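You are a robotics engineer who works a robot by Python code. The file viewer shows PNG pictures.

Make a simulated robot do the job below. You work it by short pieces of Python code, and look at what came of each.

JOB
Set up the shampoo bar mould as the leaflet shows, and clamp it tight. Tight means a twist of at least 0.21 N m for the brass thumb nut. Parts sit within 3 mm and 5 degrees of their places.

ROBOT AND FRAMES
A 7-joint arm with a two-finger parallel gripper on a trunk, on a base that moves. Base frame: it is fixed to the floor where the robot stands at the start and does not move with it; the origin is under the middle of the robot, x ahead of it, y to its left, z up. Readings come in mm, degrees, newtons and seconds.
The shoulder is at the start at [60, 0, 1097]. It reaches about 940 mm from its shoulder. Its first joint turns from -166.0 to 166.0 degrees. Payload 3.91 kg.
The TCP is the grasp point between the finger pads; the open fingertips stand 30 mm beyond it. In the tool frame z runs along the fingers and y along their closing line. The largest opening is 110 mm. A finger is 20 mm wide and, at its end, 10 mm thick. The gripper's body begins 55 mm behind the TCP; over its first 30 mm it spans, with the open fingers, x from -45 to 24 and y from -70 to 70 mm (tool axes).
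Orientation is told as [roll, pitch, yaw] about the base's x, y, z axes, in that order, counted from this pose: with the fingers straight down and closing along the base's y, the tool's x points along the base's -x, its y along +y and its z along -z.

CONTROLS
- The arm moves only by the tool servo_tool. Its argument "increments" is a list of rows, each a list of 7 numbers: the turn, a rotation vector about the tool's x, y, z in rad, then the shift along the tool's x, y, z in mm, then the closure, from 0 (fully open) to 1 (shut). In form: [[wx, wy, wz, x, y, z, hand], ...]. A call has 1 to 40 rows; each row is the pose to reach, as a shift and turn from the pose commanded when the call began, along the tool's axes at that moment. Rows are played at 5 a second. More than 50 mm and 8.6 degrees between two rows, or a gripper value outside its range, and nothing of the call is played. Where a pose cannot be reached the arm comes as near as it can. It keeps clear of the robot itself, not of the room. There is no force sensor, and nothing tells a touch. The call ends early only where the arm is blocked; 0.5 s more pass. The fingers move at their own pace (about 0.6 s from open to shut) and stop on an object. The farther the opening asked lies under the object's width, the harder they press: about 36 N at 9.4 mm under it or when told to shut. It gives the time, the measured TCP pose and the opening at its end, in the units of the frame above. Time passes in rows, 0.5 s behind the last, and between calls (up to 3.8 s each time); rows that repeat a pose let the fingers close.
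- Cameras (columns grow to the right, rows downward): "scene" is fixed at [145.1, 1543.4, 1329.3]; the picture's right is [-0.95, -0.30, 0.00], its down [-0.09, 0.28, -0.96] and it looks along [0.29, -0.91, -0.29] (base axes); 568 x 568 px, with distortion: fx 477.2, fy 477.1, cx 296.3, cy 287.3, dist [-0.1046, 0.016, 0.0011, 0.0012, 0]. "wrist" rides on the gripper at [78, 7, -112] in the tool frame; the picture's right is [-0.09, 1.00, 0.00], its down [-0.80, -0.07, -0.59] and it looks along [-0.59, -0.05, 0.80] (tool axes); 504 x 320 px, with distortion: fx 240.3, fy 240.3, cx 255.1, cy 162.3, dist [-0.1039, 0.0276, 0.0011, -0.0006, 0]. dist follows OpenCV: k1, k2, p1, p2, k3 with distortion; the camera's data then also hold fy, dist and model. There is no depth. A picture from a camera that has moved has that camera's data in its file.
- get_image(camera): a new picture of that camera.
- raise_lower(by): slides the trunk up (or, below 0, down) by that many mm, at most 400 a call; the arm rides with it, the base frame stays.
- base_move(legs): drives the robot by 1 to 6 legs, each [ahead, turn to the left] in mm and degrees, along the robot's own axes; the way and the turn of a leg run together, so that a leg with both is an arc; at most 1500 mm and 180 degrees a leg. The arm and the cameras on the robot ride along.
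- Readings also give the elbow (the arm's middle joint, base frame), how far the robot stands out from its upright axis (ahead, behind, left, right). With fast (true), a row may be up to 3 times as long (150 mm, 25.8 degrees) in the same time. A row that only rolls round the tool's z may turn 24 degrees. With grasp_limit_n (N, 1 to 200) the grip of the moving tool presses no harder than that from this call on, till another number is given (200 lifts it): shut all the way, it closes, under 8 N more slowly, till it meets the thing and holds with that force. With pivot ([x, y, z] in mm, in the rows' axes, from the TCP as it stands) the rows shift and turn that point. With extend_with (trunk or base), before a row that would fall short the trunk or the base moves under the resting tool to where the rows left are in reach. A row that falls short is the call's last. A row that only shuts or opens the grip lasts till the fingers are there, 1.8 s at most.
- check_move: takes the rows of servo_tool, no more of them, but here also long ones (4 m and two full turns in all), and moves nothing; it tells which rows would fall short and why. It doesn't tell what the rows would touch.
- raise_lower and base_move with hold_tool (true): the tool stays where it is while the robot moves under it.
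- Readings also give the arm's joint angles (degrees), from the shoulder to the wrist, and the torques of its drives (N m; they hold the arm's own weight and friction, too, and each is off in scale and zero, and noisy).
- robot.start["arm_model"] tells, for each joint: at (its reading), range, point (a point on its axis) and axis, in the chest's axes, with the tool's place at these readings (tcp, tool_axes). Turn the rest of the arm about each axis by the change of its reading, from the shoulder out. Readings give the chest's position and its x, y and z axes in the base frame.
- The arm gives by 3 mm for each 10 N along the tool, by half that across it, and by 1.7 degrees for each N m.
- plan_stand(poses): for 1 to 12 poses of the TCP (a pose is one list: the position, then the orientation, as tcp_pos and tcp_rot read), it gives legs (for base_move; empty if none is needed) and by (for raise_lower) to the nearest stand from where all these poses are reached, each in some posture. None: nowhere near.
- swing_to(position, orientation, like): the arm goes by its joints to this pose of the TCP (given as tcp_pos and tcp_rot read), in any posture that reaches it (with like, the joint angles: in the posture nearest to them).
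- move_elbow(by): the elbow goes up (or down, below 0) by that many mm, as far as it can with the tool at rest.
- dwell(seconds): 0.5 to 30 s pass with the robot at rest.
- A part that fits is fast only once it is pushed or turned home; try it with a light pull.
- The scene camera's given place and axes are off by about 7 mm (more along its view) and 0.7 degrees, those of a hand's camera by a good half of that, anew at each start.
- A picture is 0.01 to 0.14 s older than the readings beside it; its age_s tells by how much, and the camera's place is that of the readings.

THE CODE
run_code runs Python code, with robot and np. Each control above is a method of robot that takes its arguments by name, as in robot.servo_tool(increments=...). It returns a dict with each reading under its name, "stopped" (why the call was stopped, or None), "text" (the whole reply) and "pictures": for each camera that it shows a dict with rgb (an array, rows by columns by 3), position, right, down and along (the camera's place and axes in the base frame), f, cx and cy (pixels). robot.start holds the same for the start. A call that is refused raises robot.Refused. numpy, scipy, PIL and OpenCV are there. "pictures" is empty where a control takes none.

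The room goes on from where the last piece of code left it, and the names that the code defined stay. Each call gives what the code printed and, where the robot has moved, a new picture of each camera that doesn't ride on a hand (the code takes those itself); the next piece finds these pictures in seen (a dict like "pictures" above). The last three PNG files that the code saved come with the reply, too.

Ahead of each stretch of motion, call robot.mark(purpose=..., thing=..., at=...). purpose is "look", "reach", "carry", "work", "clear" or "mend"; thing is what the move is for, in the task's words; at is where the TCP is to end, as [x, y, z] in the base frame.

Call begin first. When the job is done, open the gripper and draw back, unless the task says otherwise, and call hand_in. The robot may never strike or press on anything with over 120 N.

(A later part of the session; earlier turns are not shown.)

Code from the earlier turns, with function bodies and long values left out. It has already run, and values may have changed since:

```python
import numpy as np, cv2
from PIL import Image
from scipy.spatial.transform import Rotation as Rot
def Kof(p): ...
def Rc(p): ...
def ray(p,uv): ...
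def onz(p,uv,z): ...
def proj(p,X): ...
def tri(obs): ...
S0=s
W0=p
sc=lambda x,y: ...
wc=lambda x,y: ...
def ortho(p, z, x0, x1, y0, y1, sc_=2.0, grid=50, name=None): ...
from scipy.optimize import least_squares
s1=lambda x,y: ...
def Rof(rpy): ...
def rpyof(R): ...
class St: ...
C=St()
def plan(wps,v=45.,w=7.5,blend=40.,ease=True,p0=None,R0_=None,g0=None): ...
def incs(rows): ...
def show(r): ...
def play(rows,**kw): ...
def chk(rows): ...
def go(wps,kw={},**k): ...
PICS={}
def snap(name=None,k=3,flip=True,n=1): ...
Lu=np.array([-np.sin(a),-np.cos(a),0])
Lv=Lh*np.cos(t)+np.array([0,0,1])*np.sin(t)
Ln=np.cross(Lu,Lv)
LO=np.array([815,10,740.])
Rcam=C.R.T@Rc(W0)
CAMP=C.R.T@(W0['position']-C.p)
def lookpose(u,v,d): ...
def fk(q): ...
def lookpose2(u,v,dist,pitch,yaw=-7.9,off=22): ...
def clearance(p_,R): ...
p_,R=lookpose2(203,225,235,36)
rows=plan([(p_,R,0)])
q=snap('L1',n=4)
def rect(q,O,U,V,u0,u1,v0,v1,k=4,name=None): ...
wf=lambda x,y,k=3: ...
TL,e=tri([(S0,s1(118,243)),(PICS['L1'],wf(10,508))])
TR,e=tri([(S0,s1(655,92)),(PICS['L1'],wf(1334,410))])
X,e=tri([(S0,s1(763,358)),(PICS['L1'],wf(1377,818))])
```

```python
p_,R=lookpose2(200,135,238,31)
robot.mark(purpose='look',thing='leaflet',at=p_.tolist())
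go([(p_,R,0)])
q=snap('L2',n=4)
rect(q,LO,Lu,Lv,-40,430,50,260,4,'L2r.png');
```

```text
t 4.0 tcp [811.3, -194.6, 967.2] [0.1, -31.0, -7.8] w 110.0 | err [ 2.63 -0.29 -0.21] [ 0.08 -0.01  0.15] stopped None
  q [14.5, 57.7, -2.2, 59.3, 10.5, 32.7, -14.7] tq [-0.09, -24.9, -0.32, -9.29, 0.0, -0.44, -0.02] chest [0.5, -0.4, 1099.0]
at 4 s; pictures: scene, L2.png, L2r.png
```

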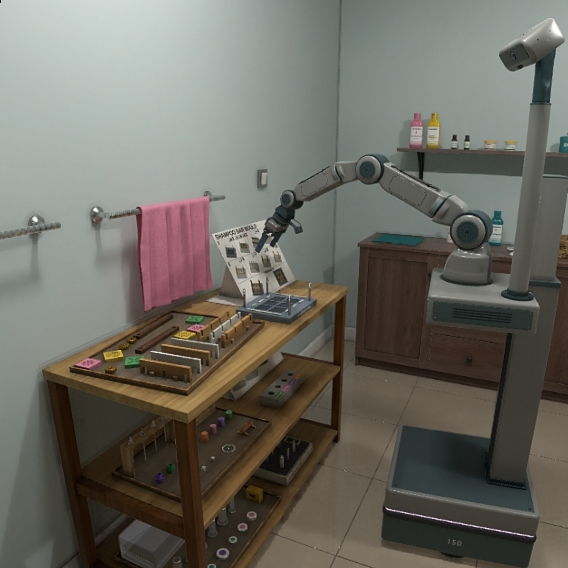

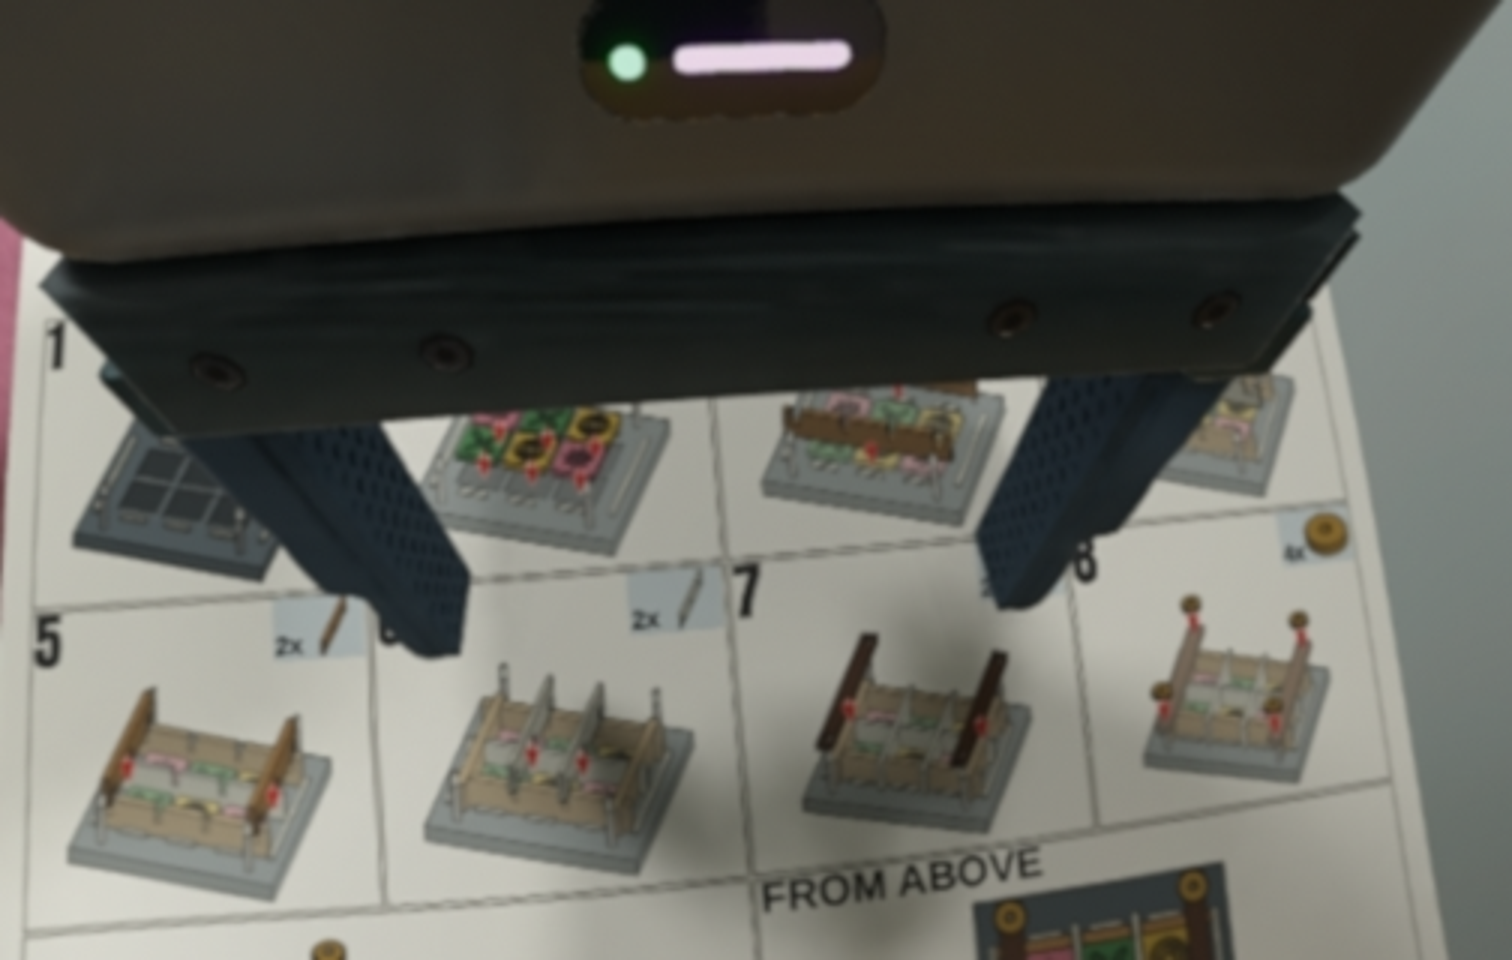

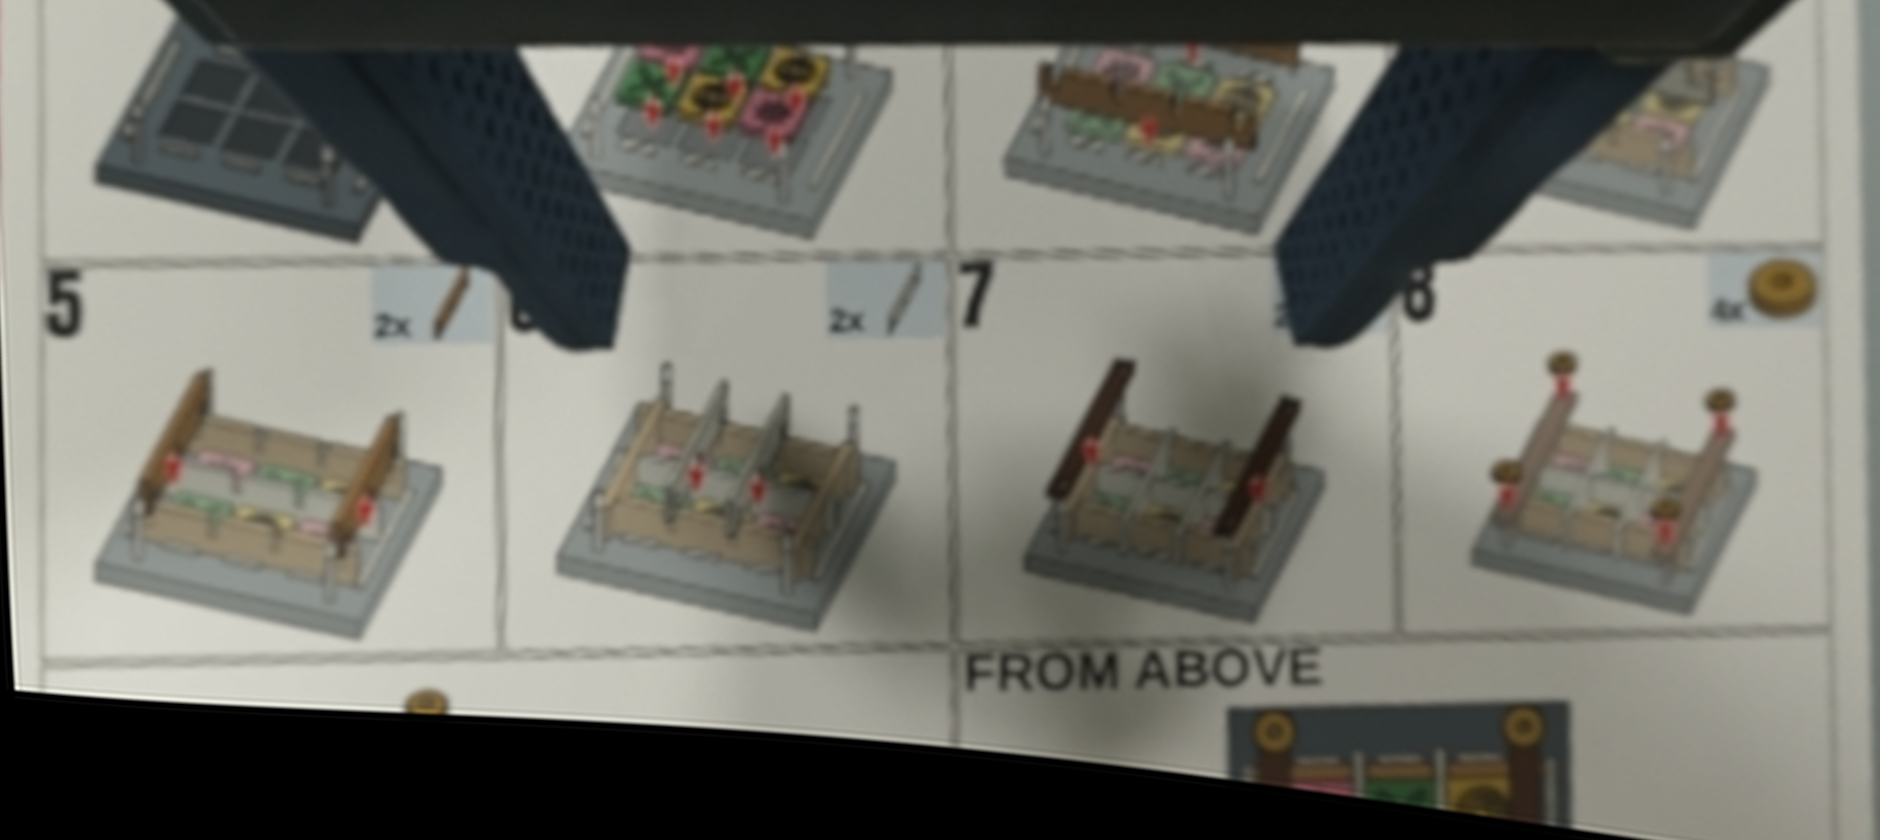

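```python
for a_,b_ in (((366,912),(372,597)),((743,879),(727,558)),((1094,832),(1064,530)),((1398,784),(1346,500)),((1376,819),(1326,533))):
    X,e=tri([(PICS['L1'],wf(*a_)),(PICS['L2'],wf(*b_))]);print(X,e,(X-LO)@Ln)
p_,R=lookpose2(230,38,235,27)
print(p_,clearance(p_,R))
```

```text
[885.78 -92.49 913.69] [array([-0.4,  0.1]), array([ 0.4, -0. ])] 13.258976532140126
[ 868.1  -197.21  920.51] [array([-0.1,  0. ]), array([ 0.1, -0. ])] 19.359366648054447
[ 857.55 -299.22  918.84] [array([-0.7, -0. ]), array([ 0.7, -0. ])] 15.427716782499637
[ 843.23 -396.6   920.96] [array([-0.1, -0. ]), array([ 0.1, -0. ])] 17.172843143852113
[ 841.63 -389.32  910.9 ] [array([-0.4, -0. ]), array([ 0.3, -0. ])] 14.41658152753041
[ 766.49 -218.81  883.88] 55.332959988700615
at 4 s; pictures: none, as the robot has not moved
```

```python
robot.mark(purpose='look',thing='leaflet',at=p_.tolist())
go([(p_,R,0)])
q=snap('L3',n=6)
LO2=LO+16*Ln
rect(q,LO2,Lu,Lv,-20,430,-30,140,4,'L3r.png');
rect(q,LO2,Lu,Lv,240,370,-10,110,10,'L3z.png');
```

```text
t 5.2 tcp [766.9, -219.1, 884.8] [-0.1, -27.0, -7.8] w 110.0 | err [ 0.41 -0.29  0.92] [-0.09  0.01  0.05] stopped None
  q [18.6, 60.2, 0.2, 67.5, 10.6, 26.0, -19.3] tq [0.7, -24.4, -0.02, -7.85, -0.1, -0.48, -0.06] chest [0.2, -0.3, 1099.0]
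at 5 s; pictures: scene, L3.png, L3r.png, L3z.png
```

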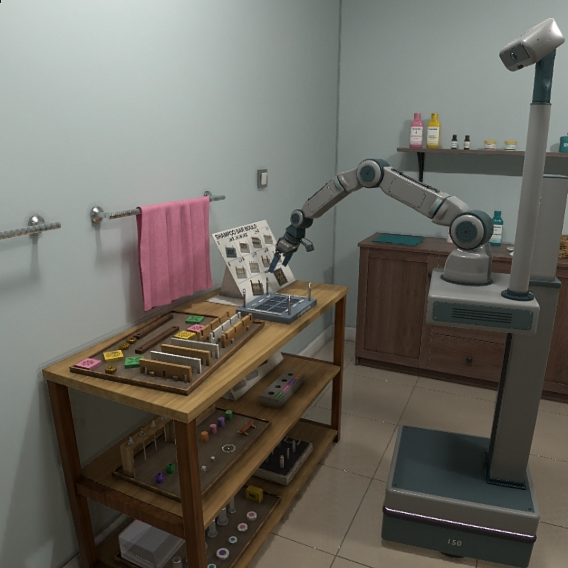

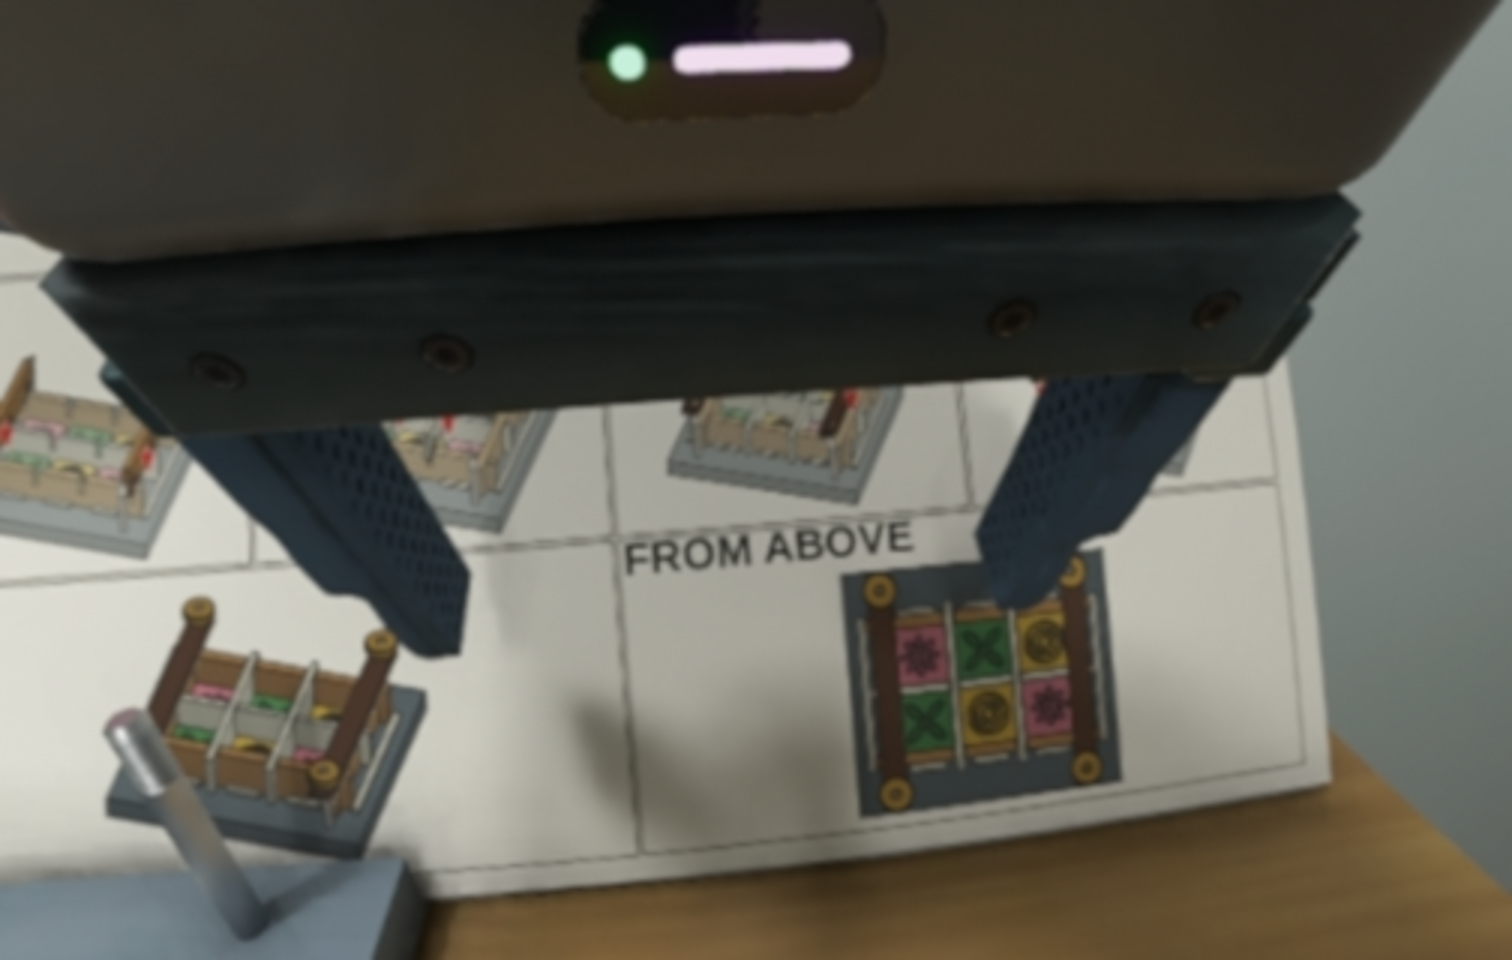

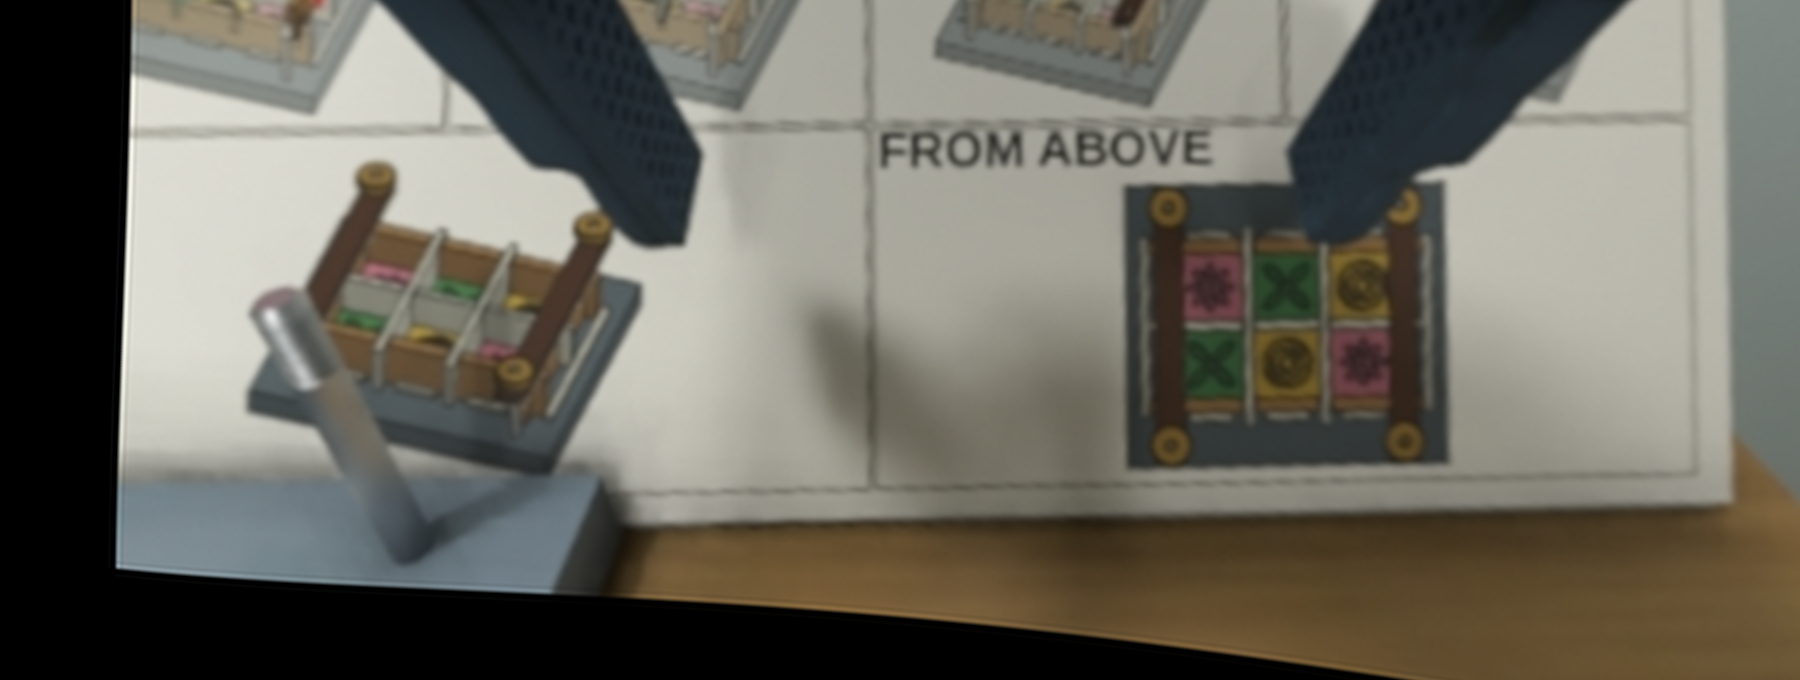

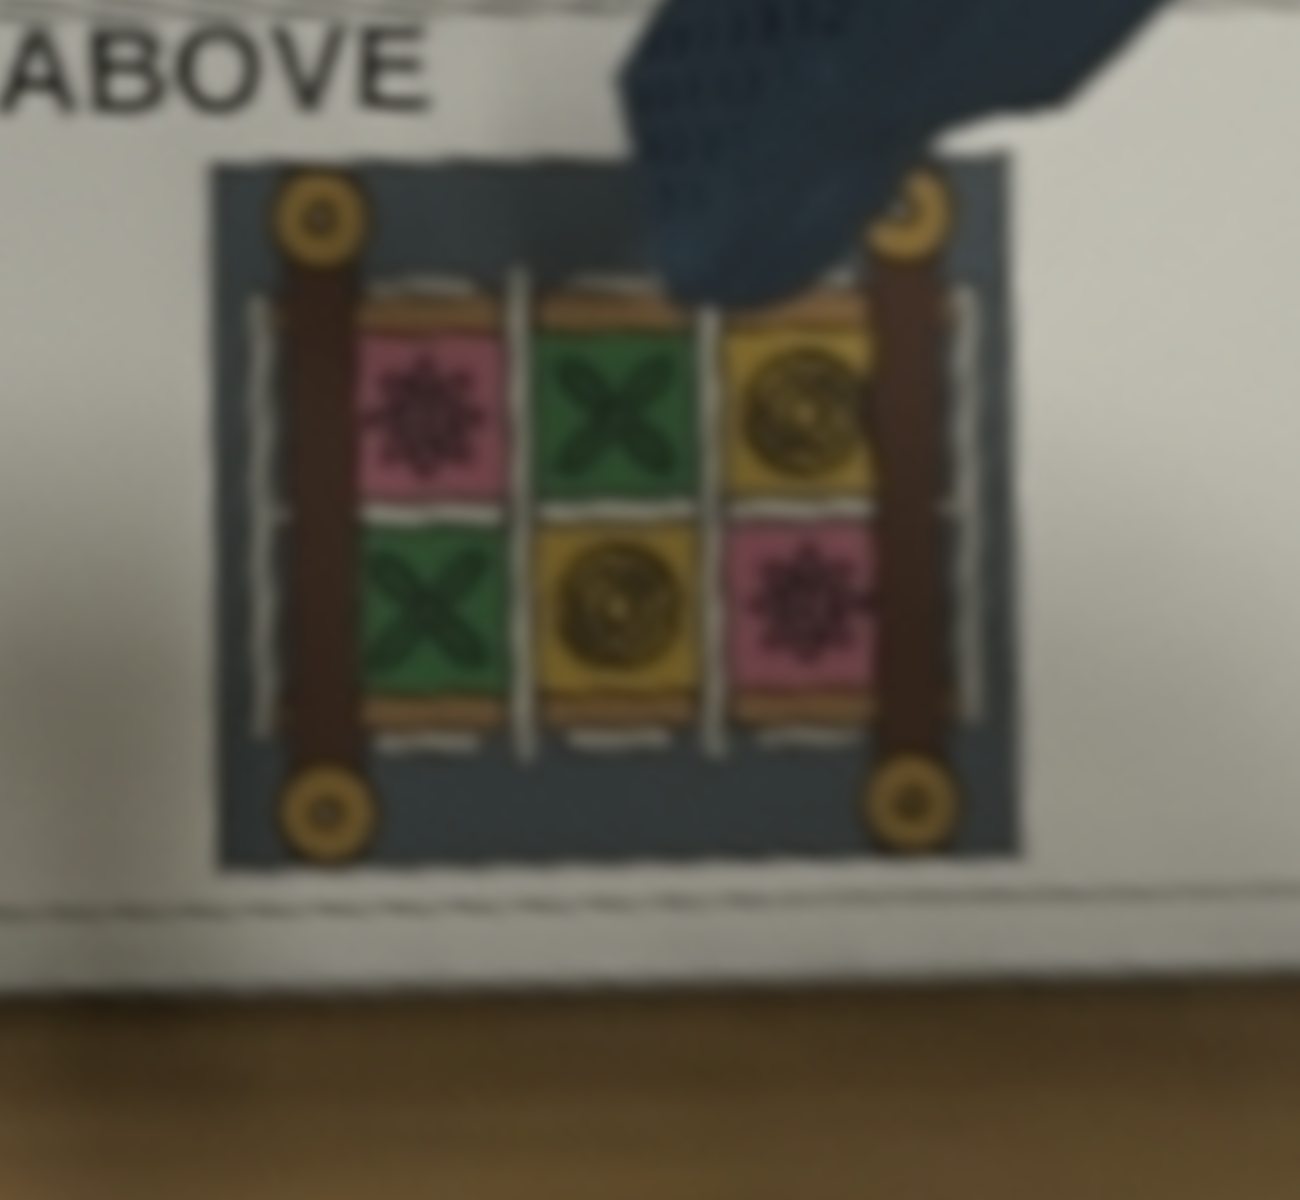

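```python
robot.mark(purpose='reach',thing='pattern tiles in the tray',at=[600,0,1000])
go([([720,-190,960],Rof([0,-18,-6]),0),([600,0,1000],Rof([0,0,0]),0)])
q=snap('M0',n=4)
ortho(q,762,520,860,-250,300,3,50,'o.png');
```

```text
t 7.4 tcp [601.7, -0.9, 1001.3] [0.1, 0.1, 0.0] w 110.0 | err [ 1.7 -0.9  1.3] [ 0.1  0.1 -0. ] stopped None
  q [-3.0, 33.9, -4.3, 94.2, 3.1, 52.2, -2.5] tq [0.33, -19.32, -0.63, -7.66, -0.2, -0.1, 0.0] chest [0.3, -0.3, 1098.9]
at 7 s; pictures: scene, M0.png, o.png
```

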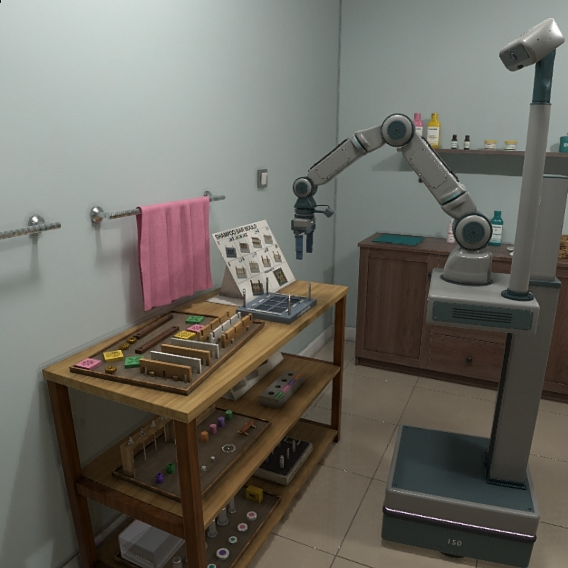

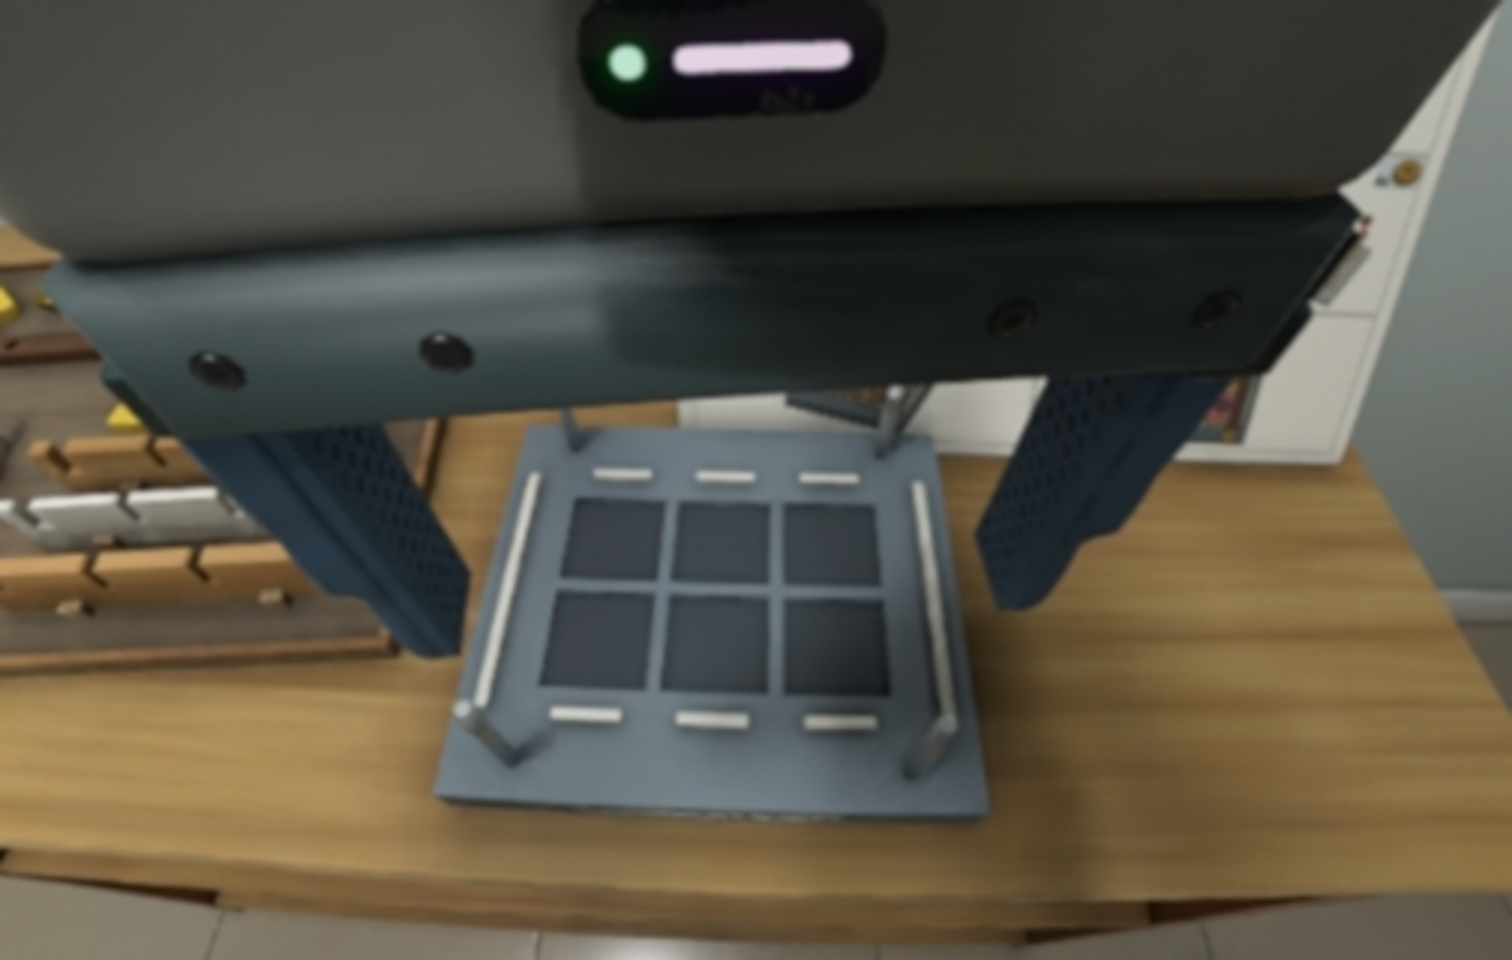

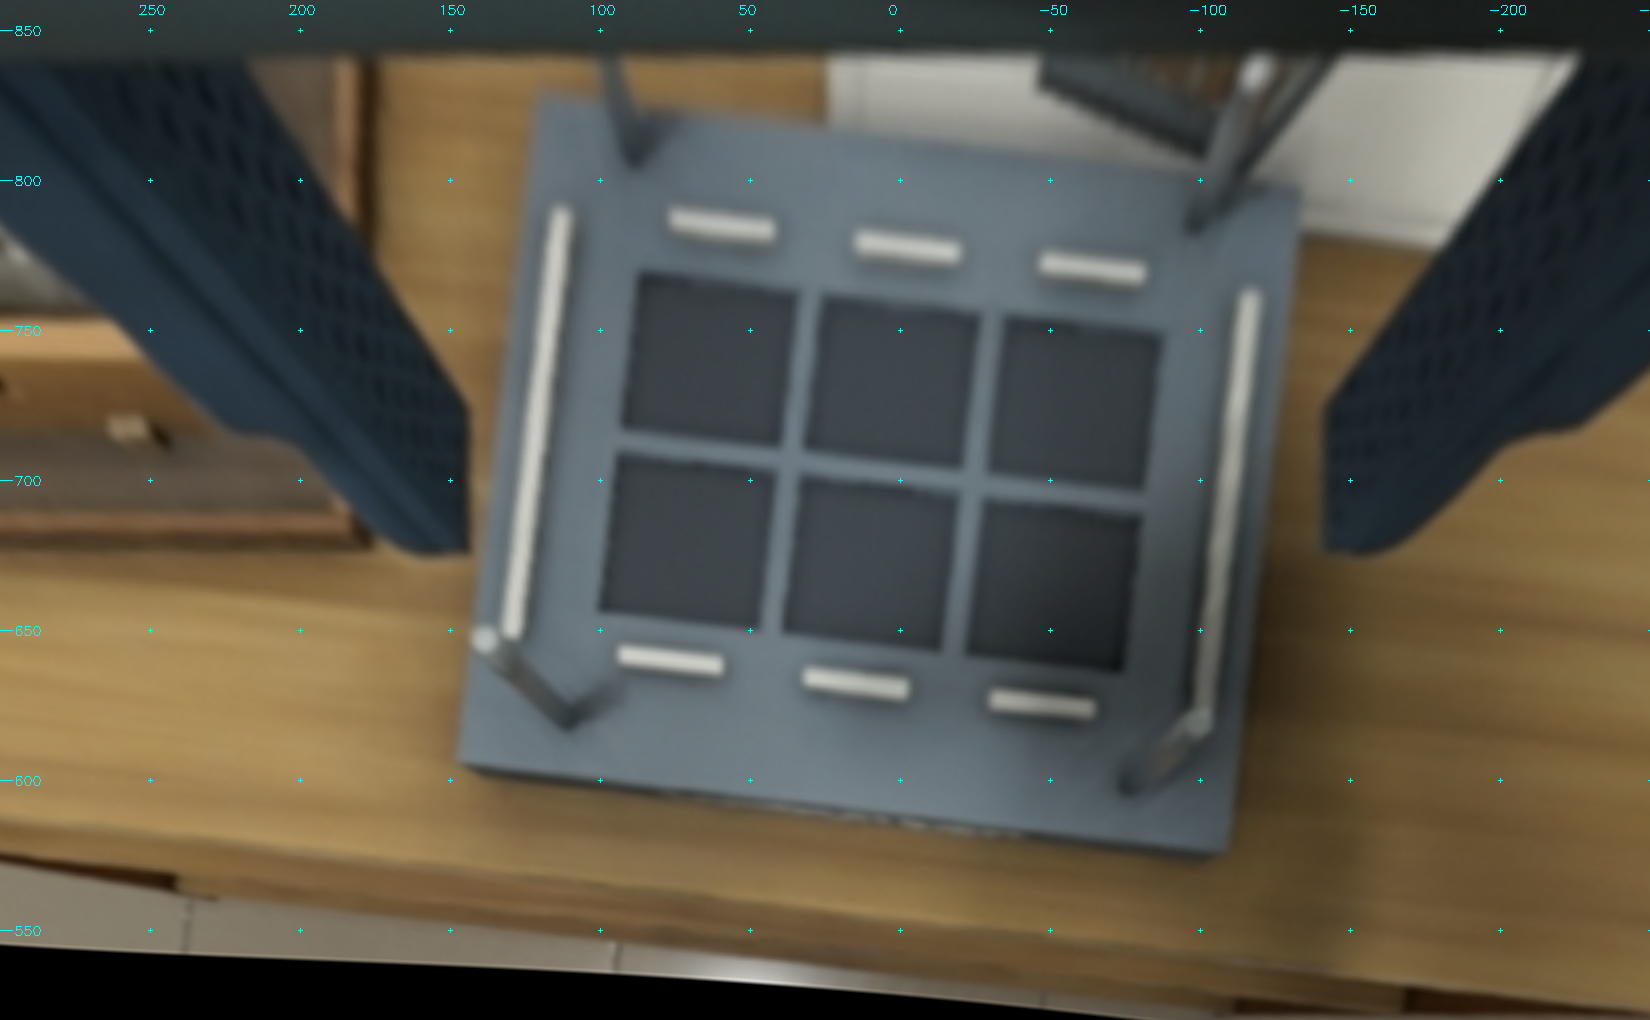

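```python
M0=PICS['M0']
print('FR corner',tri([(M0,wf(989,812)),(W0,wc(957,378))]))
print('FL corner',tri([(M0,wf(435,795)),(W0,wc(1304,393))]))
print('BR corner',tri([(M0,wf(933,435)),(PICS['L3'],wf(404,858))]))
print('BR stud top',tri([(M0,wf(895,392)),(PICS['L3'],wf(124,722))]))
print('FR stud top',tri([(M0,wf(947,722)),(W0,wc(1037,465))]))
print('FL stud top',tri([(M0,wf(462,709)),(W0,wc(1311,471))]))
print('leaflet BR',tri([(M0,wf(1340,463)),(PICS['L3'],wf(1331,783))]))
for z in (740,750,760): print(onz(M0,[wf(5,847),wf(700,890),wf(1500,892)],z).round(0).tolist(),onz(W0,[wc(507,310),wc(1000,322),wc(1505,345)],z).round(0).tolist())
```

```text
FR corner (array([ 572.99, -101.84,  781.84]), [array([ 0.2, -0.5]), array([-0.2,  0.3])])
FL corner (array([599.75, 137.99, 785.05]), [array([ 0.5, -0.5]), array([-0.4,  0.3])])
BR corner (array([ 779.74, -125.84,  784.41]), [array([-0. , -0.2]), array([0. , 0.4])])
BR stud top (array([765.62, -89.79, 847.63]), [array([-0.4,  3.1]), array([ 1.8, -8.2])])
FR stud top (array([593.23, -70.  , 855.84]), [array([ 0.4, -1. ]), array([-0.3,  0.6])])
FL stud top (array([613.75, 104.99, 853.4 ]), [array([ 0.7, -0.8]), array([-0.5,  0.4])])
leaflet BR (array([ 742.27, -380.93,  776.63]), [array([0.3, 0. ]), array([-0.7,  0. ])])
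[[597.0, 373.0, 740.0], [559.0, 26.0, 740.0], [513.0, -354.0, 740.0]] [[516.0, -395.0, 740.0], [554.0, -64.0, 740.0], [597.0, 323.0, 740.0]]
[[595.0, 363.0, 750.0], [558.0, 25.0, 750.0], [514.0, -345.0, 750.0]] [[512.0, -391.0, 750.0], [550.0, -67.0, 750.0], [591.0, 311.0, 750.0]]
[[593.0, 354.0, 760.0], [558.0, 25.0, 760.0], [514.0, -335.0, 760.0]] [[509.0, -387.0, 760.0], [545.0, -70.0, 760.0], [586.0, 300.0, 760.0]]
at 7 s; pictures: none, as the robot has not moved
```

```python
def drive(legs,x=0,y=0,h=0):
    for L,dth in legs:
        n=50
        for i in range(n):
            hh=np.radians(h+dth*(i+.5)/n);x+=L/n*np.cos(hh);y+=L/n*np.sin(hh)
        h+=dth
    return np.array([x,y,h])
def mk(v): return [[0,v[0]],[v[1],0],[200*np.radians(v[0]+6.5),-(v[0]+6.5)]]
o=least_squares(lambda v:drive(mk(v))[:2]-[301,400],[70,300]);legs=[[float(a),float(b)] for a,b in mk(o.x)];print(legs,drive(legs))
robot.mark(purpose='reach',thing='pattern tiles in the tray',at=[897,332,1000])
r=robot.base_move(legs=legs);print(r['text']);C.last=r
```

```text
[[0.0, 71.47927521262947], [279.2749676058624, 0.0], [272.1990201558371, -77.97927521262947]] [301.  400.   -6.5]
t: 15.7
tcp_pos: [895.2, 314.6, 999.9]
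tcp_rot: [0.0, 0.1, -7.1]
grip_width: 110.0
joint angles: [-3.0, 33.8, -4.3, 94.3, 3.0, 52.1, -2.4]
joint torques: [0.0, -18.68, -0.77, -7.35, -0.09, -0.07, -0.04]
elbow: [599.0, 360.8, 1392.4]
trunk travel left (down, up): [-542.0, 68.0]
robot x, y, heading: [302.4, 393.1, -7.2]
stands out: [648.0, 254.0, 263.0, 258.0]
chest position: [297.9, 389.7, 1097.1]
chest axes: [[0.9923, -0.1241, 0.0], [0.1241, 0.9923, -0.0002], [0.0, 0.0002, 1.0]]
cut short: leg 3
at 16 s; pictures: scene
```

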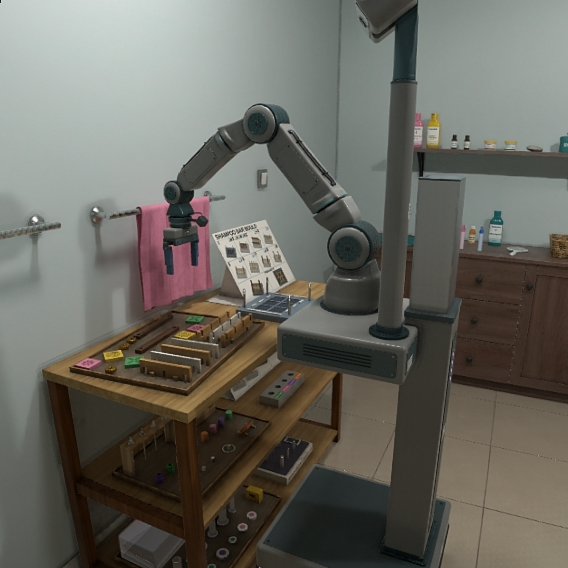

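```python
print(r['stopped'],{k:v for k,v in r.items() if k not in('pictures','text')})
C.p=np.array(r['tcp_pos']);C.R=Rof(r['tcp_rot'])
S1=seen['scene']
g0=cv2.cvtColor(S0['rgb'],cv2.COLOR_RGB2GRAY).astype('f4');g1=cv2.cvtColor(S1['rgb'],cv2.COLOR_RGB2GRAY).astype('f4')
print(cv2.phaseCorrelate(g0[340:440,40:220],g1[340:440,40:220]),cv2.phaseCorrelate(g0[440:560,80:250],g1[440:560,80:250]))
q=snap('T0',n=4)
ortho(q,768,780,1130,20,680,2.6,50,'o.png');
```

```text
None {'stopped': None, 't': 15.7, 'tcp_pos': [895.2, 314.6, 999.9], 'tcp_rot': [0.0, 0.1, -7.1], 'grip_width': 110.0, 'joint angles': [-3.0, 33.8, -4.3, 94.3, 3.0, 52.1, -2.4], 'joint torques': [0.0, -18.68, -0.77, -7.35, -0.09, -0.07, -0.04], 'elbow': [599.0, 360.8, 1392.4], 'trunk travel left (down, up)': [-542.0, 68.0], 'robot x, y, heading': [302.4, 393.1, -7.2], 'stands out': [648.0, 254.0, 263.0, 258.0], 'chest position': [297.9, 389.7, 1097.1], 'chest axes': [[0.9923, -0.1241, 0.0], [0.1241, 0.9923, -0.0002], [0.0, 0.0002, 1.0]], 'cut short': 'leg 3'}
((0.013357549922986323, -0.008181107729768655), 0.9539090557628208) ((-0.14731163156524474, 0.04089220897396473), 0.8207132661784137)
at 16 s; pictures: T0.png, o.png
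```

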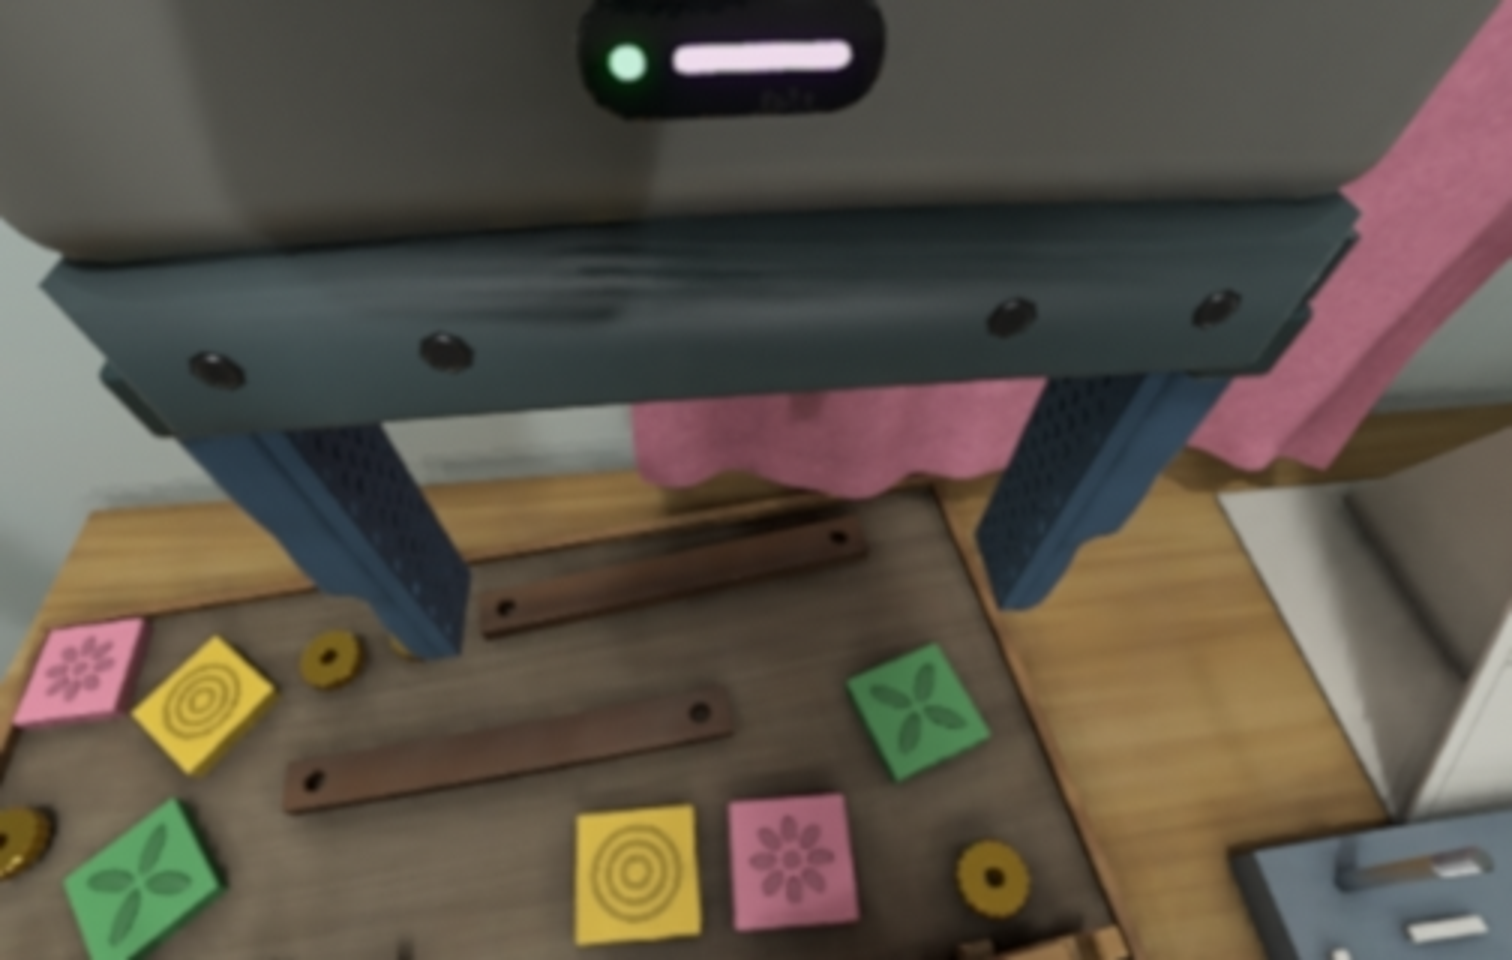

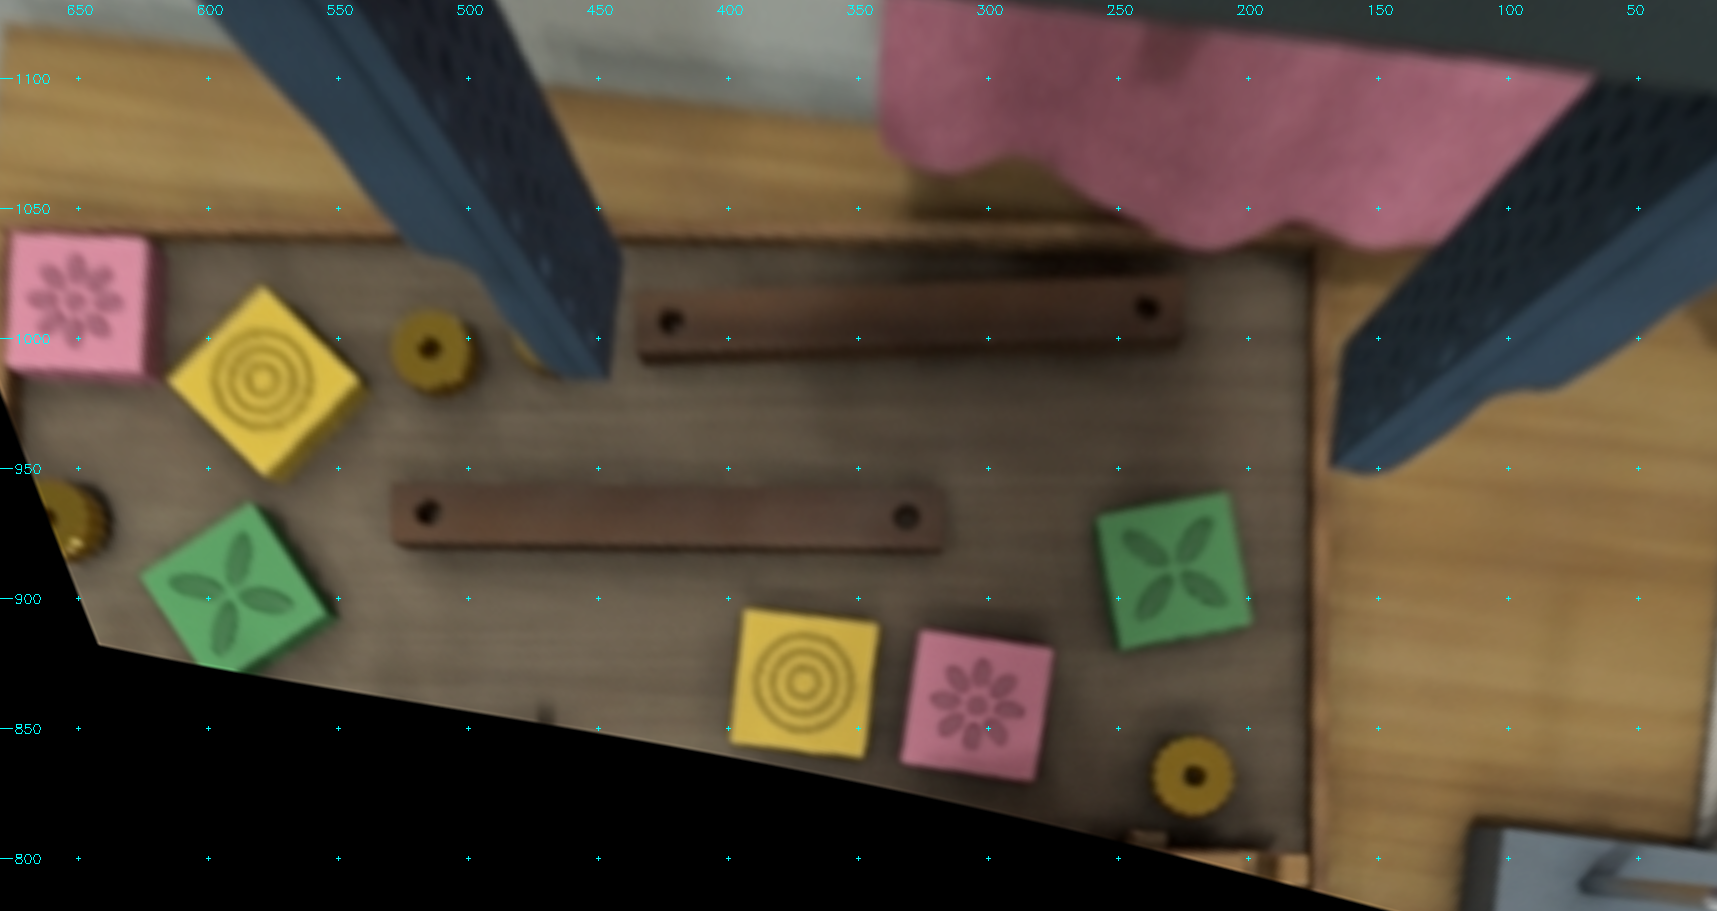

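```python
T0=PICS['T0']
uf=lambda uv,k=3:(np.array([503,319])-np.array(uv)+.5)*k-.5
def toolcam(q):
    c=dict(q);c['position']=CAMP;c['right'],c['down'],c['along']=Rcam.T;return c
for n in PICS:
    q=PICS[n];print(n,q['R'].T@(q['position']-q['tcp']),np.degrees(Rot.from_matrix(Rcam.T@q['R'].T@Rc(q)).as_rotvec()))
TC=toolcam(T0)
print(uf(proj(TC,[[10,55,30],[-10,55,30],[10,-55,30],[-10,-55,30],[24,70,-55],[24,-70,-55]])))
im=Image.fromarray(np.round(np.mean([PICS[n]['rgb'] for n in ('L1','L2','L3')],0)).astype('u1')).rotate(180)
a_=im.crop((50,130,180,230)).resize((1040,800),Image.BICUBIC);b_=im.crop((300,110,430,210)).resize((1040,800),Image.BICUBIC)
o=Image.new('RGB',(2080,800));o.paste(a_,(0,0));o.paste(b_,(1040,0));Image.fromarray((255*(np.array(o)/255.)**.6).astype('u1')).save('f.png')
print('towel',tri([(S0,sc(575,552)),(T0,wf(640,470))]),tri([(S0,sc(913,432)),(T0,wf(1326,468))]))
print('table back corner',tri([(S0,sc(62,850)),(T0,wf(90,512))]))
print('pink',tri([(S0,sc(292,812)),(T0,wf(80,668))]))
print('green',tri([(S0,sc(824,595)),(T0,wf(918,709))]))
print('stud',tri([(M0,wf(577,447)),(T0,wf(1346,878))]))
print('BL corner',tri([(M0,wf(528,428)),(T0,wf(1252,850))]))
```

```text
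L1 [  76.42    8.56 -111.08] [-0.17 -0.07 -0.08]
L2 [  78.08    8.76 -112.  ] [ 0.1  -0.02 -0.09]
L3 [  77.75    8.37 -112.13] [0.06 0.   0.04]
M0 [  77.99    8.69 -110.95] [ 0.1  -0.06  0.04]
T0 [  76.92    9.19 -111.37] [ 0.06 -0.05  0.02]
[[ 501.26  630.05]
 [ 510.17  549.8 ]
 [1002.32  589.88]
 [ 978.19  514.83]
 [ 149.24  433.48]
 [1348.36  355.74]]
towel (array([1037.37,  338.45,  819.93]), [array([-0.9, -0.6]), array([-1.1, -2. ])]) (array([983.48, -43.56, 793.66]), [array([ 1.5, -0.4]), array([3.5, 1.5])])
table back corner (array([1128.61,  688.25,  758.31]), [array([-0.1, -0.1]), array([-0.1, -0.1])])
pink (array([1008.45,  641.52,  778.52]), [array([0.1, 0.1]), array([0.1, 0.1])])
green (array([914.54, 228.6 , 763.42]), [array([1.1, 0. ]), array([1.8, 1.8])])
stud (array([791.17,  81.57, 785.23]), [array([-0.6,  0.9]), array([ 0.5, -1.5])])
BL corner (array([811.28, 112.95, 781.84]), [array([-0.6,  0.9]), array([ 0.5, -1.4])])
at 16 s; pictures: none, as the robot has not moved
```

View /workdir/runs/start0/f.png

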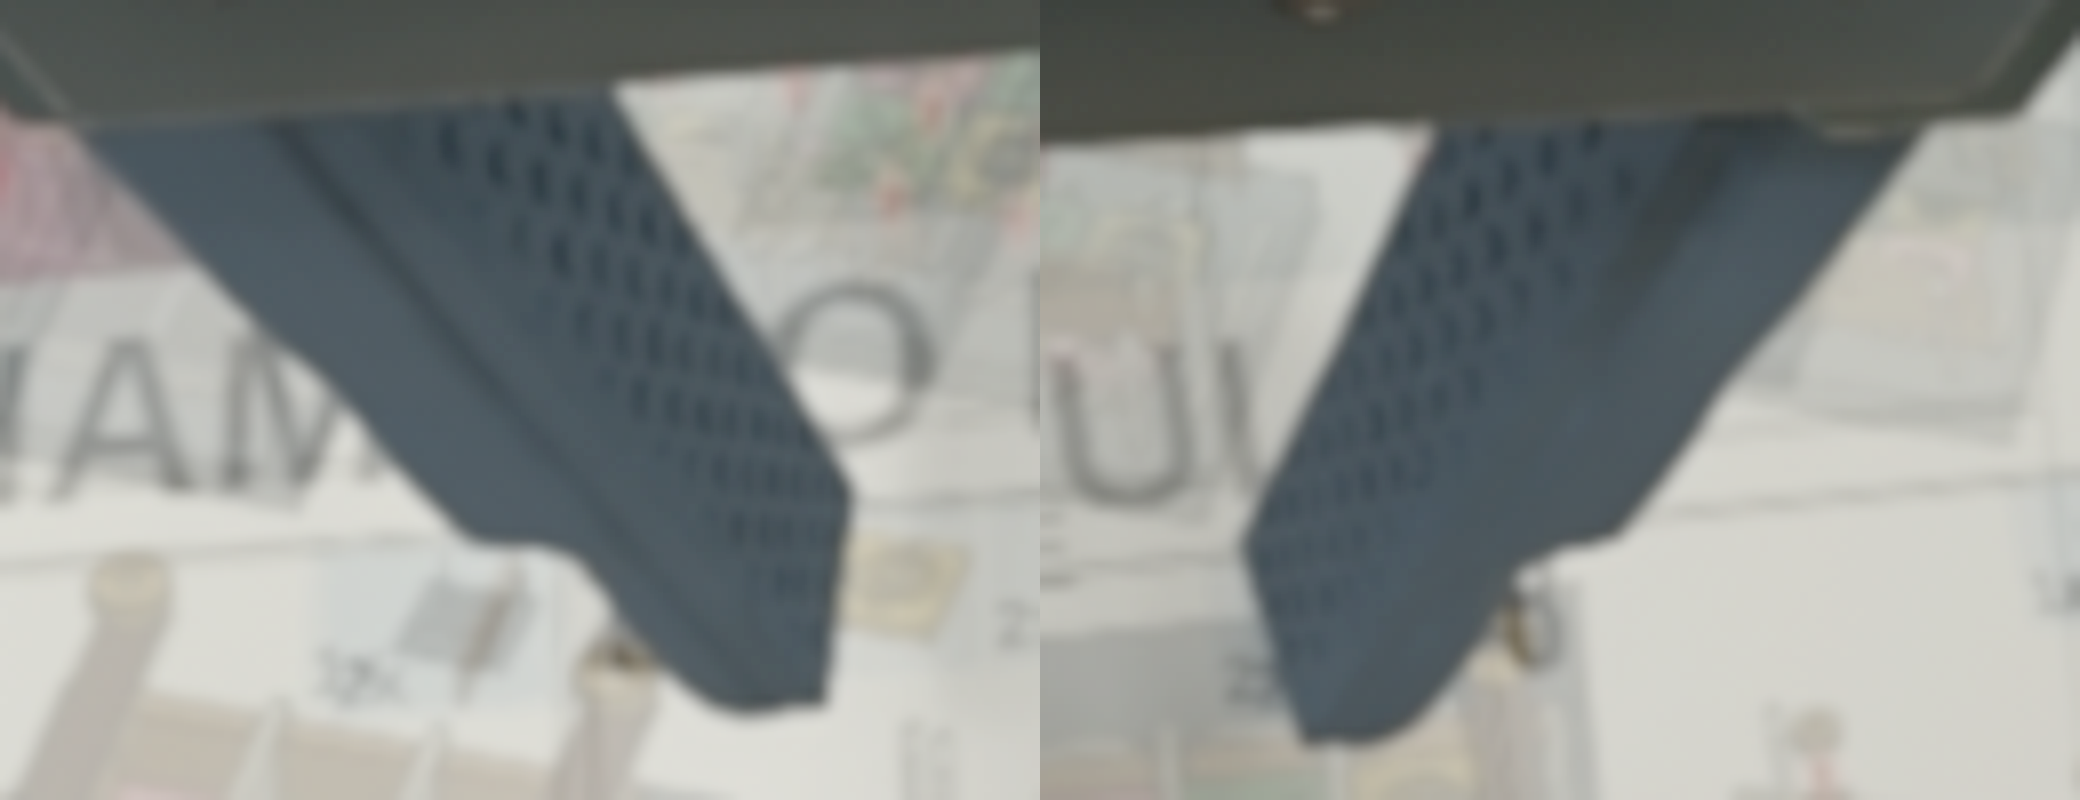

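```python
def fl(x0,y0,k): return lambda x,y:np.array([503-(x0+(x+.5)/k-.5),319-(y0+(y+.5)/k-.5)])
fa=fl(50,130,8);fb=fl(300,110,8)
FP=[([-10,55,30],fa(855,493)),([10,55,30],fa(828,707)),([-10,-55,30],fb(201,540)),([10,-55,30],fb(263,747))]
FL=[([-10,55,30],[-10,55,-20],fa(612,88)),([-10,-55,30],[-10,-55,-20],fb(397,125))]
CAMP0=np.mean([PICS[n]['R'].T@(PICS[n]['position']-PICS[n]['tcp']) for n in PICS],0);Rcam0=Rcam.copy()
def mkcam(v,R=np.eye(3),t=np.zeros(3),base=T0):
    c=dict(base);Rr=R@Rcam0@Rot.from_rotvec(np.radians(v[3:6])).as_matrix()
    c['position']=t+R@(CAMP0+Rcam0@v[:3]);c['right'],c['down'],c['along']=Rr.T;return c
def ld(c,P,Q,uv):
    d=ray(c,uv)[0];n=np.cross(np.array(P)-c['position'],np.array(Q)-c['position']);return 240*d@n/np.linalg.norm(n)
def resf(v):
    c=mkcam(v)
    return np.r_[np.concatenate([(proj(c,P)[0]-uv)/.3 for P,uv in FP]),[ld(c,*l)/.3 for l in FL],v/[3,3,7,.35,.35,.35]]
o=least_squares(resf,np.zeros(6));print(o.x,o.fun,mkcam(o.x)['position'])
for P,uv in FP:
    c=mkcam(np.zeros(6));d=ray(c,uv)[0]
    t_=(P[1]-c['position'][1])/d[1];print(P,c['position']+t_*d)
```

```text
[-4.35  3.83 10.76  0.02 -0.31  0.23] [-1.29  4.51  0.47 -4.05  1.63  1.88 -1.5  -2.82 -0.61  1.21 -1.45  1.28  1.54  0.07 -0.88  0.65] [  68.36    3.56 -105.13]
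[-10, 55, 30] [ 9.2  55.    7.89]
[10, 55, 30] [25.1  55.    8.45]
[-10, -55, 30] [ -8.63 -55.    36.99]
[10, -55, 30] [ 11.95 -55.    37.52]
at 16 s; pictures: none, as the robot has not moved
```

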